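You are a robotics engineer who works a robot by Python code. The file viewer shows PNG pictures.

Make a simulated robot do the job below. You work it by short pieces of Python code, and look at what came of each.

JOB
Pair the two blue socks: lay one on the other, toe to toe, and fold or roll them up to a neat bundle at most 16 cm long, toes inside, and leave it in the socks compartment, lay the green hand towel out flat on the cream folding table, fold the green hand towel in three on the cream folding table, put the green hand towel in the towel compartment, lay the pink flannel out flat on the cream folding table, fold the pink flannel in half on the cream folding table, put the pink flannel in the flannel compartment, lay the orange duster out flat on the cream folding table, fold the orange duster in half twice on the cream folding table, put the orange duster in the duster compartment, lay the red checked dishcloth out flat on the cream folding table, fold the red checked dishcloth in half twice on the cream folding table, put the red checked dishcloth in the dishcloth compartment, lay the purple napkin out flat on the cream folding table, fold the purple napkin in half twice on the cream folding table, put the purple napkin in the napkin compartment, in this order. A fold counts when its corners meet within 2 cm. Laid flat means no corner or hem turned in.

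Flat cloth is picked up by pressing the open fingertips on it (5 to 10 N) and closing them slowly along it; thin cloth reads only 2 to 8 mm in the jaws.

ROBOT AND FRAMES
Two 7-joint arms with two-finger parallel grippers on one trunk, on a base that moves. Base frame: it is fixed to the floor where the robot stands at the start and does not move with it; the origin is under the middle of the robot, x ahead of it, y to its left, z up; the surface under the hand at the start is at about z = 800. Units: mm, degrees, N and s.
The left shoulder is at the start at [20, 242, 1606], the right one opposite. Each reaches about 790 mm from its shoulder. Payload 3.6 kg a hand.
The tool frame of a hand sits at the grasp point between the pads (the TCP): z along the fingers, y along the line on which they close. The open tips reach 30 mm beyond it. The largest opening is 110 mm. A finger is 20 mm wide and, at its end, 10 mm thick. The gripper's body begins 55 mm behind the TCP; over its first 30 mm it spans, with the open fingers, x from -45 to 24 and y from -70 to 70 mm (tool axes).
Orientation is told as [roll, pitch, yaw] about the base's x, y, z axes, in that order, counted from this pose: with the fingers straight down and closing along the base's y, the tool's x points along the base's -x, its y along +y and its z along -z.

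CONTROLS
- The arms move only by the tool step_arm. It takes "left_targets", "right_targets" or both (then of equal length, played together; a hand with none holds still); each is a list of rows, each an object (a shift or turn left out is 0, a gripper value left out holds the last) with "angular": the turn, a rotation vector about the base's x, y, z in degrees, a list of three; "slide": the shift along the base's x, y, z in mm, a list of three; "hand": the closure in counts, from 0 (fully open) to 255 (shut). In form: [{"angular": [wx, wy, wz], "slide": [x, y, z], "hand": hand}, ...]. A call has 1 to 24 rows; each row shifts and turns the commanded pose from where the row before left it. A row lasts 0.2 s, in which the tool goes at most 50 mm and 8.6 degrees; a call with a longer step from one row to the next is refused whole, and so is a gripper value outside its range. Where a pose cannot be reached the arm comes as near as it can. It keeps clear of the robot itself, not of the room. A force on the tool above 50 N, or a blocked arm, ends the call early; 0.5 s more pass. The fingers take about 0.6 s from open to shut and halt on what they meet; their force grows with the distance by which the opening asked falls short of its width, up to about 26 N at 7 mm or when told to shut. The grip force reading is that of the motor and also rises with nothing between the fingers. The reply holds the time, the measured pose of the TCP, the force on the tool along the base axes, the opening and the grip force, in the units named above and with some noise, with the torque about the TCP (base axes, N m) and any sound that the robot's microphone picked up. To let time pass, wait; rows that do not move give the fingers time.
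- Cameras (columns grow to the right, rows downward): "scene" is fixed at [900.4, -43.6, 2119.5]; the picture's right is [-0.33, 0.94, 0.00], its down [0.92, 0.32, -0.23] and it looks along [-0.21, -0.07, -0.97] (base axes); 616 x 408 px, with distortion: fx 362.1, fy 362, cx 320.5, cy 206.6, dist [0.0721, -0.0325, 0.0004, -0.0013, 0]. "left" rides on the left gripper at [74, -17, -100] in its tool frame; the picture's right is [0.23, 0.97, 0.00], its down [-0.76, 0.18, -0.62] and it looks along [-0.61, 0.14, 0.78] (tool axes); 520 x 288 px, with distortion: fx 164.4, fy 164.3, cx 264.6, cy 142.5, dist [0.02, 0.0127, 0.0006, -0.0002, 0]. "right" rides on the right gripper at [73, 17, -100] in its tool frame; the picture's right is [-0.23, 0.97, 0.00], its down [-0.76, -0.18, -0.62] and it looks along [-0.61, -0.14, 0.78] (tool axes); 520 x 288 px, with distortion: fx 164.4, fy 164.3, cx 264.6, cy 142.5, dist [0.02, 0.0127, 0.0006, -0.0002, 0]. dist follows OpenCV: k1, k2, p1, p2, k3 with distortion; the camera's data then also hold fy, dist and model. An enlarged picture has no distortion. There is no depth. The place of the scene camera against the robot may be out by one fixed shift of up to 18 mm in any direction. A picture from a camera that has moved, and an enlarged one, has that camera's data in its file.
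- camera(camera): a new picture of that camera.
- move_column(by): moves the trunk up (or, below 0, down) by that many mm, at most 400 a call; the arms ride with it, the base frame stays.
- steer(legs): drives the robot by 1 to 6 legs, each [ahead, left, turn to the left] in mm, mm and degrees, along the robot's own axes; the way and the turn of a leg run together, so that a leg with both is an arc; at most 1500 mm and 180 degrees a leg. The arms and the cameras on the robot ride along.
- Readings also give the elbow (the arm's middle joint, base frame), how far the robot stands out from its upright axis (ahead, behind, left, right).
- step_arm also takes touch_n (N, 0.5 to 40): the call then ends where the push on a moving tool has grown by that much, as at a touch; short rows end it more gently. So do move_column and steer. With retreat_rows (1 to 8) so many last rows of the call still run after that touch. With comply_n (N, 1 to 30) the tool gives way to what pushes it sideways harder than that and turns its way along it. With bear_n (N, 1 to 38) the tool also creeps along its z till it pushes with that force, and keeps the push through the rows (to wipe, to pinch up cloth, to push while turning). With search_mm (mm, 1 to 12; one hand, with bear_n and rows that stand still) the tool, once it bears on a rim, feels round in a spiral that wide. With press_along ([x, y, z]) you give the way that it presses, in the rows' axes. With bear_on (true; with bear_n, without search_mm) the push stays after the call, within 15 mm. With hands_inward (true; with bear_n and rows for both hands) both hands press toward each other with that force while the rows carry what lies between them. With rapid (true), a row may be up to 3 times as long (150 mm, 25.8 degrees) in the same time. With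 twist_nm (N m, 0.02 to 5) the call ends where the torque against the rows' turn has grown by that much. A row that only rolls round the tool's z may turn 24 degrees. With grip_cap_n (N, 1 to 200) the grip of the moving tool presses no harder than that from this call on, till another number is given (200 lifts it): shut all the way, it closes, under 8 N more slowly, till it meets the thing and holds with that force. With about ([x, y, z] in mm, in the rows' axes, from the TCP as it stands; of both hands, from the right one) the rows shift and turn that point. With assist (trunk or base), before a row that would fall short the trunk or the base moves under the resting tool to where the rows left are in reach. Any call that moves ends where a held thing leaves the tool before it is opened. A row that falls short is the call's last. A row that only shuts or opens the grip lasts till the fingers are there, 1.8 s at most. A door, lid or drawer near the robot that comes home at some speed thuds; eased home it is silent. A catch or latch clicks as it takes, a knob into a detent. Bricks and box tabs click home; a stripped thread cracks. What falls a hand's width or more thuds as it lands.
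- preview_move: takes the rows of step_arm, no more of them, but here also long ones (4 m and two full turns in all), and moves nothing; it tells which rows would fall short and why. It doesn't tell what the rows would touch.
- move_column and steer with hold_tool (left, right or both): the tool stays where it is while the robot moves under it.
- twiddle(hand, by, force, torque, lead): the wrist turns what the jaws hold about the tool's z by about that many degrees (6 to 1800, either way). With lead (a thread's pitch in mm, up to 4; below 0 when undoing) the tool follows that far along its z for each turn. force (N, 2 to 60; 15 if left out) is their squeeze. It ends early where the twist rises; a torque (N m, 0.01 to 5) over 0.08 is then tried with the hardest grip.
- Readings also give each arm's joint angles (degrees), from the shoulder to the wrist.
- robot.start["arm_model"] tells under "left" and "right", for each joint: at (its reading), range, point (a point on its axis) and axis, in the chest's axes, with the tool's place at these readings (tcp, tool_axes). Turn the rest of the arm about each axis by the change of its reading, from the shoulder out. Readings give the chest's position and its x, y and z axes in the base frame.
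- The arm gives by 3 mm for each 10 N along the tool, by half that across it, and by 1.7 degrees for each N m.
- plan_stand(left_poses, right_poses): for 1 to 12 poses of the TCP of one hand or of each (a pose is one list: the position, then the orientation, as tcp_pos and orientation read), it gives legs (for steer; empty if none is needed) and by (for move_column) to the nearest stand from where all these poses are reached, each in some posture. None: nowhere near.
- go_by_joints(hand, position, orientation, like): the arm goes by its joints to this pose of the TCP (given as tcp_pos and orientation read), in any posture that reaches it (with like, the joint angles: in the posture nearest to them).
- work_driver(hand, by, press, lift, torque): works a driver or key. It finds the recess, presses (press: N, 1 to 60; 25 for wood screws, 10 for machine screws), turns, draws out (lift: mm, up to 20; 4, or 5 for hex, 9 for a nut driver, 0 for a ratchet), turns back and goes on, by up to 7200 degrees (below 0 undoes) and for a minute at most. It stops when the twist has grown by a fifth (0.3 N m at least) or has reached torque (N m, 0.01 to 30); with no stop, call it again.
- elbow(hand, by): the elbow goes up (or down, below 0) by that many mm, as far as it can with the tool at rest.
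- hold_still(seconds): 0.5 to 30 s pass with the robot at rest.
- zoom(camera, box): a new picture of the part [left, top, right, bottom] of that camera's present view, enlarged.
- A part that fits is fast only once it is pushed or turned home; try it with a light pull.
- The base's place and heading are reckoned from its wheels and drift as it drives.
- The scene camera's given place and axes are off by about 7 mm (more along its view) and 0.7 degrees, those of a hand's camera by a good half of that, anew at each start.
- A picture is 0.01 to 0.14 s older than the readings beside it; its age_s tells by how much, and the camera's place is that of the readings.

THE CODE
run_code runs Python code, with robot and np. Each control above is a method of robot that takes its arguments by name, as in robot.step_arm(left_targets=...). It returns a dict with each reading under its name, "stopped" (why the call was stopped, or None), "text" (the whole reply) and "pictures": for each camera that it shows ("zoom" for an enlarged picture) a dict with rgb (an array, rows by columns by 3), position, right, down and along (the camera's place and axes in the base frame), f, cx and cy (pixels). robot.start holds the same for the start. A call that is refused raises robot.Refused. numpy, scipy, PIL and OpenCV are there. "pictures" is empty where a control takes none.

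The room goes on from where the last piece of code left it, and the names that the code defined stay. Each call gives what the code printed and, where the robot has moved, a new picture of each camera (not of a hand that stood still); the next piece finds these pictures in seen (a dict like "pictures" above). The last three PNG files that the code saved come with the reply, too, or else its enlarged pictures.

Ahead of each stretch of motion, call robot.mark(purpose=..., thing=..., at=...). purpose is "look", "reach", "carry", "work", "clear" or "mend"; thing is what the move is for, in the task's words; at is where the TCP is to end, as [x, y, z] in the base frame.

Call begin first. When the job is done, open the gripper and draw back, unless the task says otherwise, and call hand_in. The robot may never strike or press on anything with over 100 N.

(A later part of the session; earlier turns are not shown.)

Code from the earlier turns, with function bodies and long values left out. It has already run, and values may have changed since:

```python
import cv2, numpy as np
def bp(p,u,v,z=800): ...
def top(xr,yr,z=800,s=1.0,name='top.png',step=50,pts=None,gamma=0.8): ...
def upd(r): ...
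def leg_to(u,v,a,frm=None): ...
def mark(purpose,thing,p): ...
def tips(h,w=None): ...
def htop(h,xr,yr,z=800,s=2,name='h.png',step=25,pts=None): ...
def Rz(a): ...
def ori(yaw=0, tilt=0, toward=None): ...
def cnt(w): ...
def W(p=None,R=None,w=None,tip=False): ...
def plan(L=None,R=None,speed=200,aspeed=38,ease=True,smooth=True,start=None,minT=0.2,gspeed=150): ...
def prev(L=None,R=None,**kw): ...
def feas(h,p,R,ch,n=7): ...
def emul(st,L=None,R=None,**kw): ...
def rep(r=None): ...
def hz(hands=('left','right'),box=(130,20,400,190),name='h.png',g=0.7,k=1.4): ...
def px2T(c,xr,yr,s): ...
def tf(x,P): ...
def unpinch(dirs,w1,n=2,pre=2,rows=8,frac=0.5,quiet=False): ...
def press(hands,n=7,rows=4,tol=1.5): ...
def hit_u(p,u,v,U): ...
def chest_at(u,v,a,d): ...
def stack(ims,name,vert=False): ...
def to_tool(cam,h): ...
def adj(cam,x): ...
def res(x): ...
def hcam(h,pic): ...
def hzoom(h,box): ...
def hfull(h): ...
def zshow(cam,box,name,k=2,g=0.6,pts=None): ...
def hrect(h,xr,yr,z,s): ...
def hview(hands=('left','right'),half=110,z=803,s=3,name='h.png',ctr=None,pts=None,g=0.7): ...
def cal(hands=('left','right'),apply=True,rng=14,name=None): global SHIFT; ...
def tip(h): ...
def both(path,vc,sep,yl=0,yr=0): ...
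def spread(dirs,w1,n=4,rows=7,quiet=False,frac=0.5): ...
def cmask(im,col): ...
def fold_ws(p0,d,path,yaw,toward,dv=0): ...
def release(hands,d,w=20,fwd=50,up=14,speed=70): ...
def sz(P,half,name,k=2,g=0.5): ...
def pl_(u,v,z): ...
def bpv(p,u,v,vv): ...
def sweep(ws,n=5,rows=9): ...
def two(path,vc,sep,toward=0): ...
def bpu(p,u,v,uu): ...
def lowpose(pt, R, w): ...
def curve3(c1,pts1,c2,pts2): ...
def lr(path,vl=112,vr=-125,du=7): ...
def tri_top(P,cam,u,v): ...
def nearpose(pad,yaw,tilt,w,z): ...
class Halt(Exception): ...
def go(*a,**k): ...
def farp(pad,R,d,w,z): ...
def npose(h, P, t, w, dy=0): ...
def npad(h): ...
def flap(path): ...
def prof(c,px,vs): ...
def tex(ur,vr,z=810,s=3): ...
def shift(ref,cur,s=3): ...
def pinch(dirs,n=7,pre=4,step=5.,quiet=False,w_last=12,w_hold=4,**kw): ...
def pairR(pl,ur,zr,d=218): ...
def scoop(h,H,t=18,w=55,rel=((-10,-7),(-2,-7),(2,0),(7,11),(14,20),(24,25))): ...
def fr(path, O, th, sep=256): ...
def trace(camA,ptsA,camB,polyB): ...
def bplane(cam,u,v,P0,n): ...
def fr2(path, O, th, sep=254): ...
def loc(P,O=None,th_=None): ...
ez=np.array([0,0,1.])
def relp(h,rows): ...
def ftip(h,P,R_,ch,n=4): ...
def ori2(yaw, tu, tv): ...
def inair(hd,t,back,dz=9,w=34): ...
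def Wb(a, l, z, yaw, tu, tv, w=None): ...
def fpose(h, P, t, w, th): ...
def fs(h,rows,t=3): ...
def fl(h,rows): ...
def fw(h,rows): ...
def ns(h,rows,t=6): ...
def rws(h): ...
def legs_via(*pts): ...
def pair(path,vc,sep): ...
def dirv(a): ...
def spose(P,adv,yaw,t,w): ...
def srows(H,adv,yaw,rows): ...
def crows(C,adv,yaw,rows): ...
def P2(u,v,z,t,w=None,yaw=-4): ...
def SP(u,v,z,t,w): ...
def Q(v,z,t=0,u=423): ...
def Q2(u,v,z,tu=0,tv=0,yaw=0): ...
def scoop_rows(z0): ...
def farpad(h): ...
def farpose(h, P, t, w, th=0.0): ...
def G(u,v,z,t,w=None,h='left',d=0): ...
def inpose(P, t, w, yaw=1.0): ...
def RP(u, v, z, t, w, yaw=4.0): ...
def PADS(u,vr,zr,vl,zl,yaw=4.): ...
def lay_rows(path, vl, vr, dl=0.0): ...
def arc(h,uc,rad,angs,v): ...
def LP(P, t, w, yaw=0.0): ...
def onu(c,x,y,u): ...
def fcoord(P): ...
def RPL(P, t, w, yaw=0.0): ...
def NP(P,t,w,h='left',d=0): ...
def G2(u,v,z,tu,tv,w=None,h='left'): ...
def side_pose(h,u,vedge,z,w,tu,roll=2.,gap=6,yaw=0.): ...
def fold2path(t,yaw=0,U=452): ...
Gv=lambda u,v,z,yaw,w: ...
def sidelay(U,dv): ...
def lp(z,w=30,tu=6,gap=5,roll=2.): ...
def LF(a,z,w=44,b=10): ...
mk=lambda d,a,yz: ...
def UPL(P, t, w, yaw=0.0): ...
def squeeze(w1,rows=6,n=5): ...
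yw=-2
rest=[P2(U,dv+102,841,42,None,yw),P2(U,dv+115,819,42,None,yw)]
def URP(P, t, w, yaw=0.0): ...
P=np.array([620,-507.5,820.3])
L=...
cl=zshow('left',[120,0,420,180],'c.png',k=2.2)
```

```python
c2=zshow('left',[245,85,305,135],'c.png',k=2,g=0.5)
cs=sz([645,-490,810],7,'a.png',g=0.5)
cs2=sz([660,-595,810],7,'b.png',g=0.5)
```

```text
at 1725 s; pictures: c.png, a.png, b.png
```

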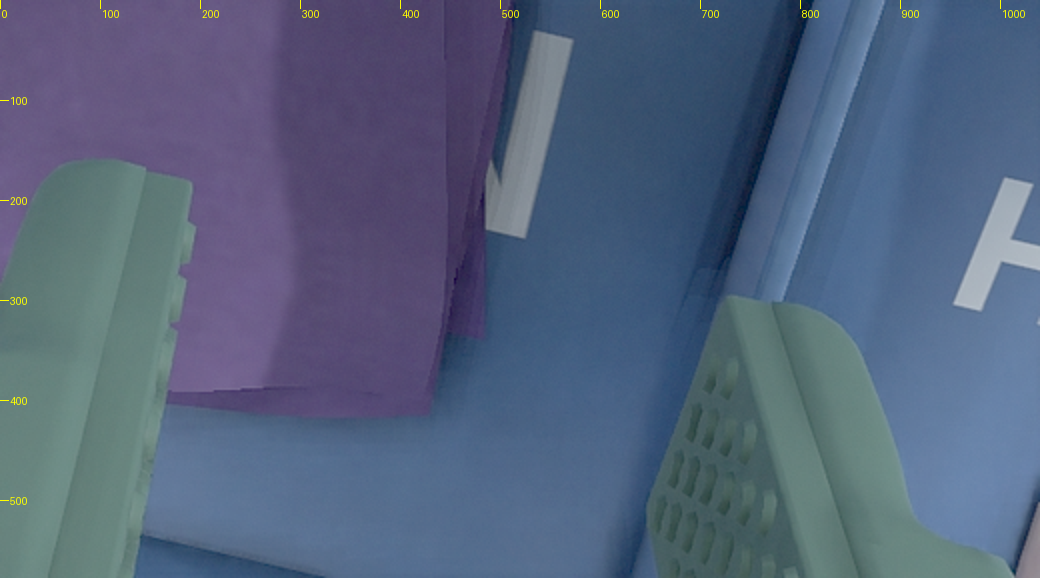

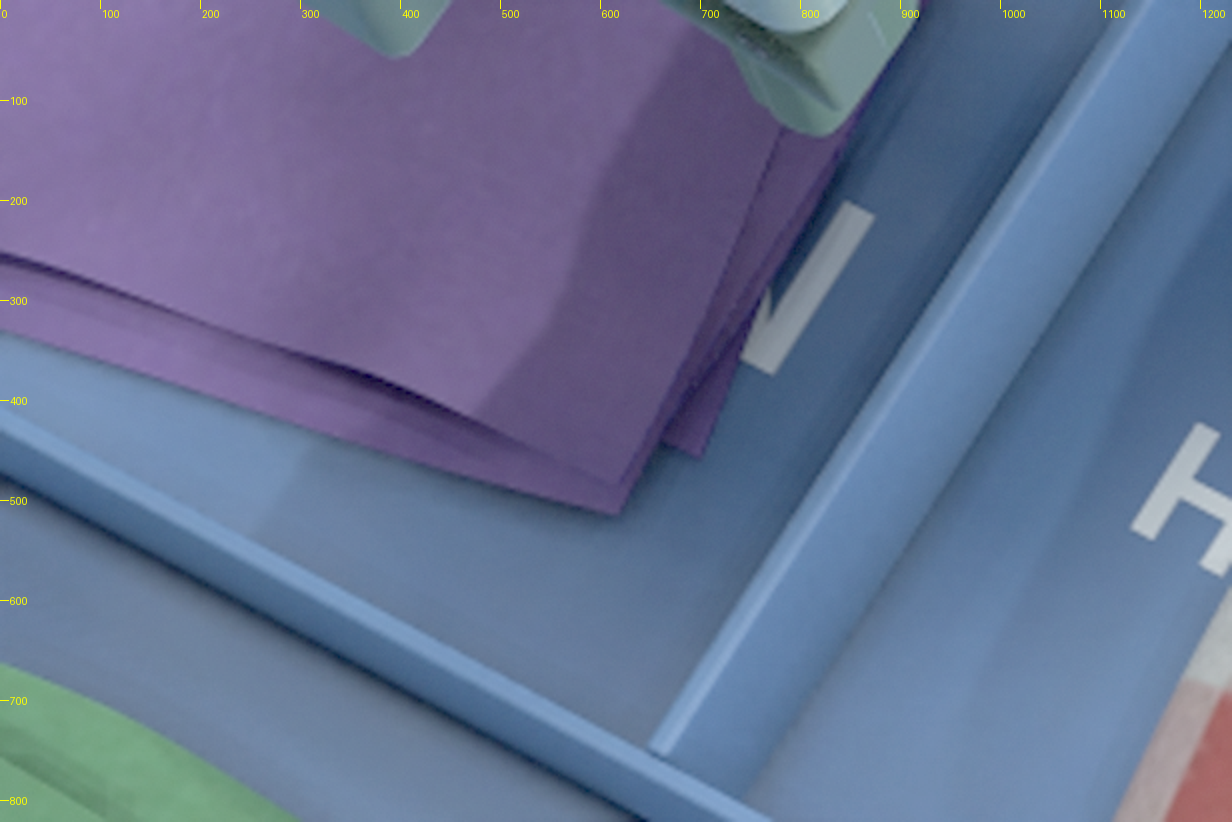

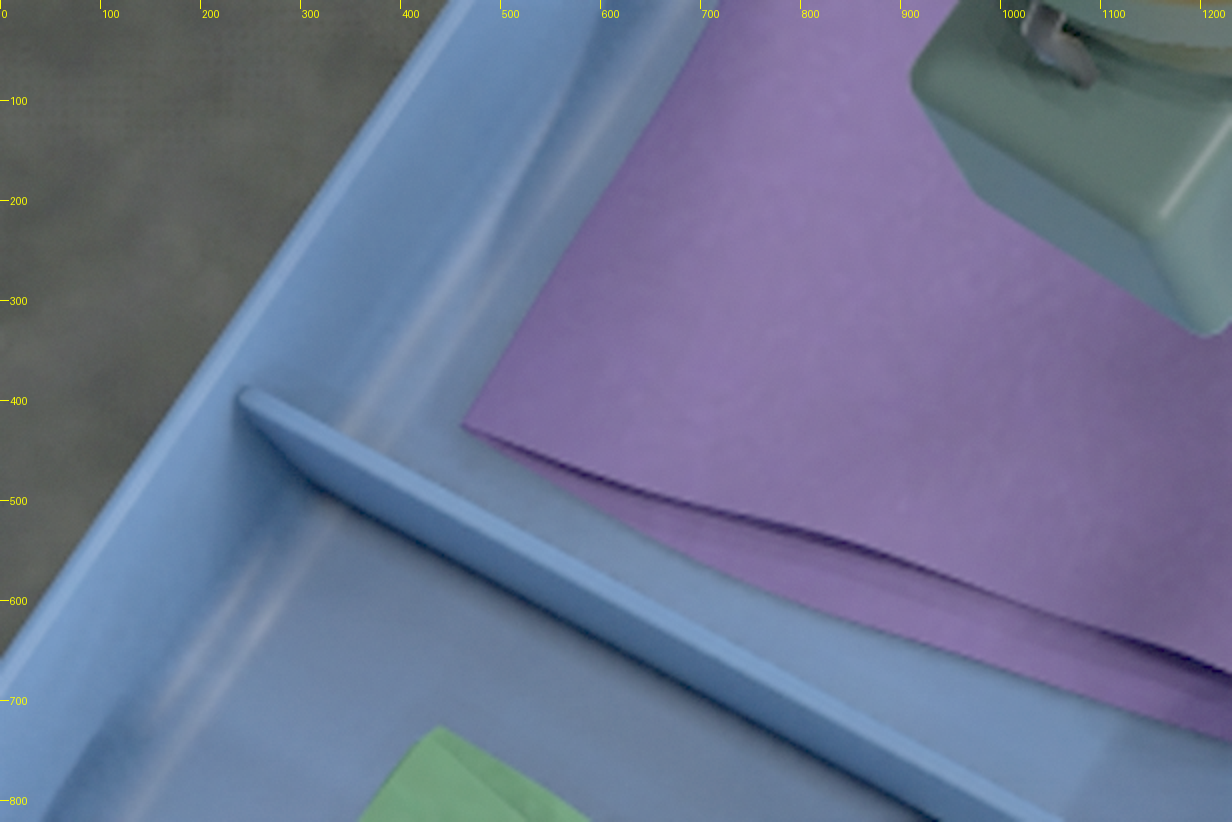

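```python
L=[P2(580,-445,935,6,50,0),P2(400,-300,965,4,70,0)]
print(prev(L,None)[1][:200])
mark('clear','purple napkin',L[-1][0])
go(L,None,speed=170)
r=upd(robot.hold_still(seconds=2))
top((320,1060),(-680,-240),810,1.7,'top.png',gamma=0.7)
top((330,720),(-660,-260),810,2.6,'org.png',gamma=0.7);
```

```text
every row is in reach
L [ 401.2 -297.6  997.6] [-3.9  0.5 -0.2] w 70.1 gf 0.1 F [-0.6  0.1 -0.3] elb [ 231.  -53. 1156.] q [ 119   74  -96  132  140 -112   96]
R [ 456.6 -792.2  927.8] [-10.1   0.1  88.9] w 39.8 gf 0.1 F [ 0.6 -0.4 -0.1] elb [  318. -1040.  1016.] q [  70   47  -55  129  122 -138   33]
t 1728.3 base [  17.9 -587.    -0.3] chest [  96.5 -586.2 1127.6] bow 11.9 [-241.0, 522.0]
at 1730 s; pictures: scene, left, top.png, org.png
```

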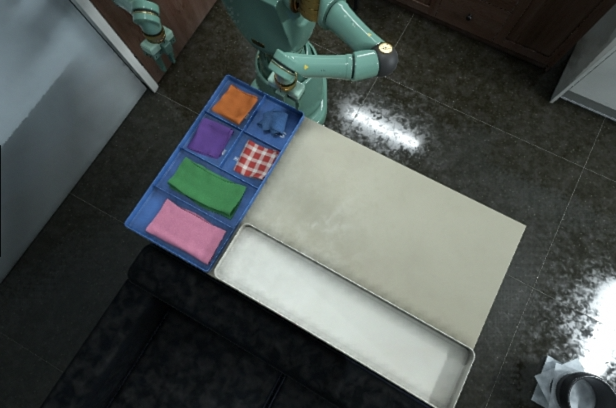

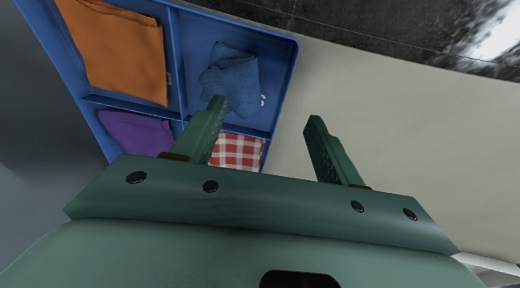

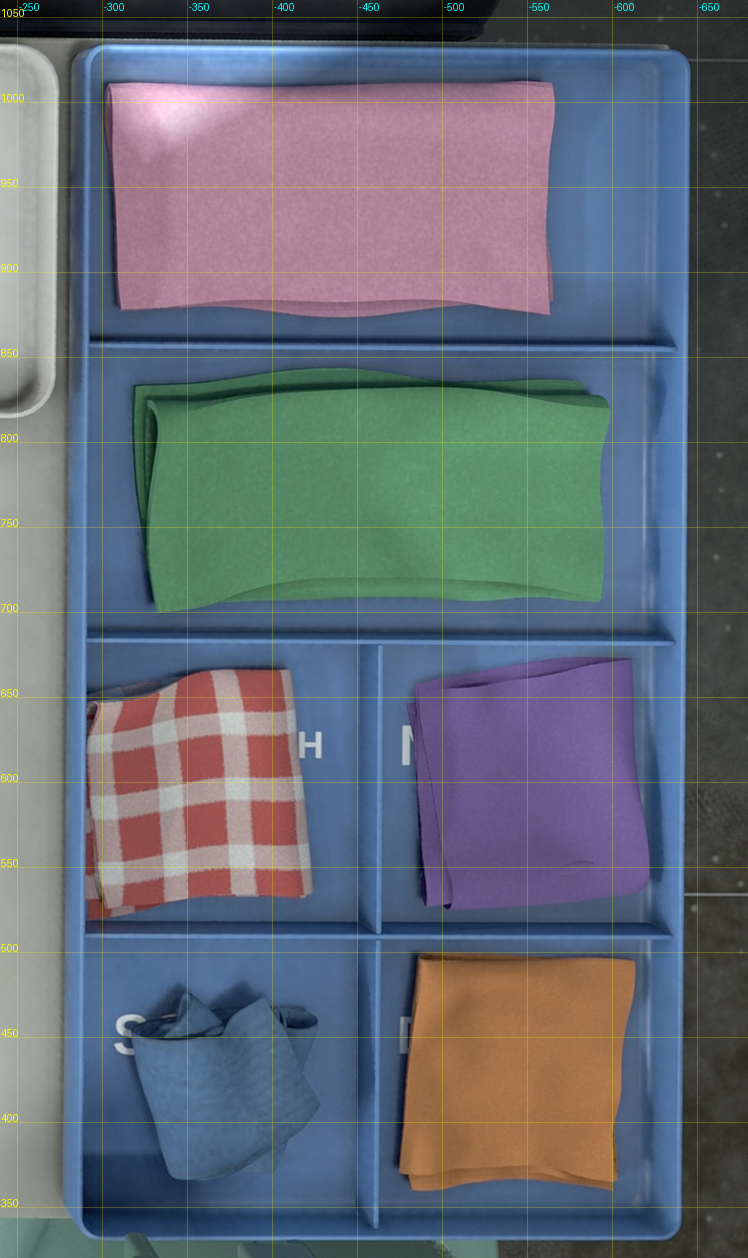

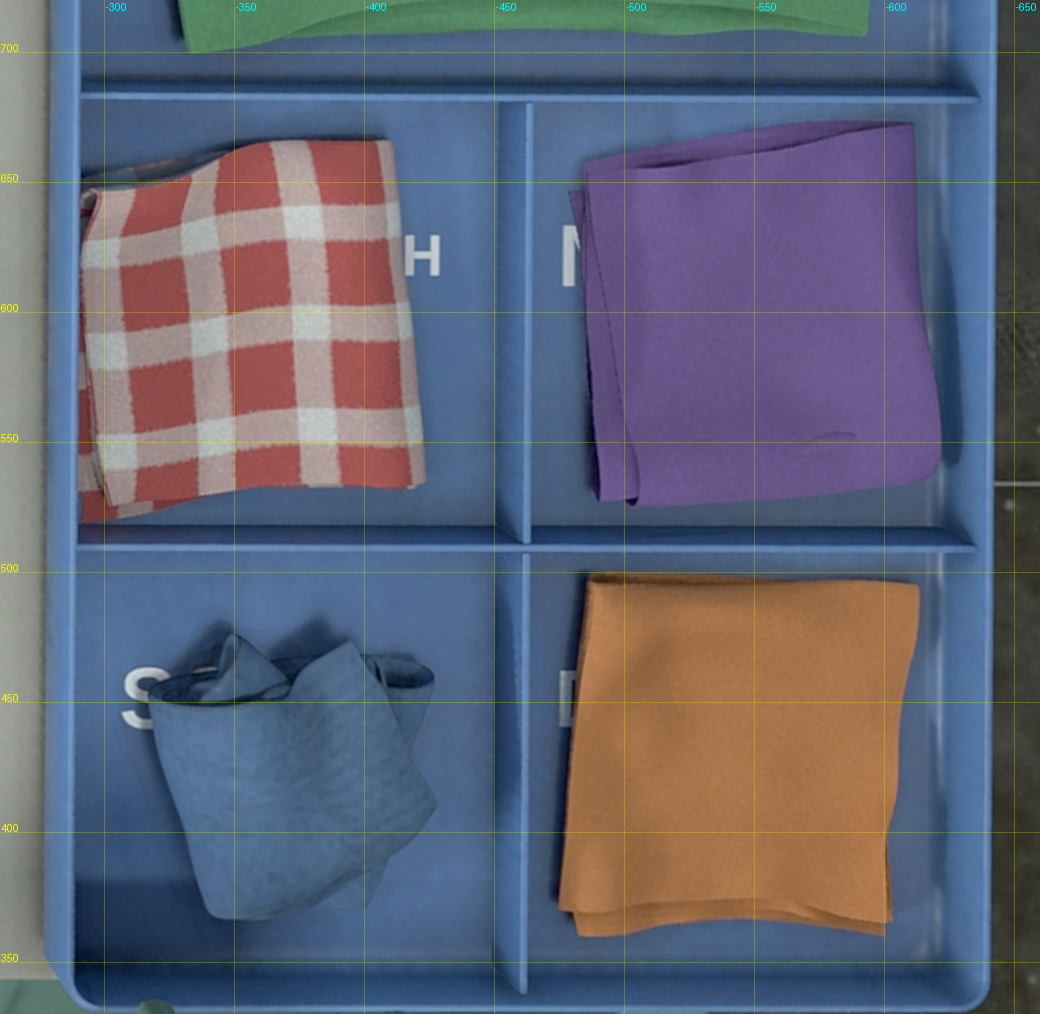

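Request:
hand_in()

```text
Handed in.
```

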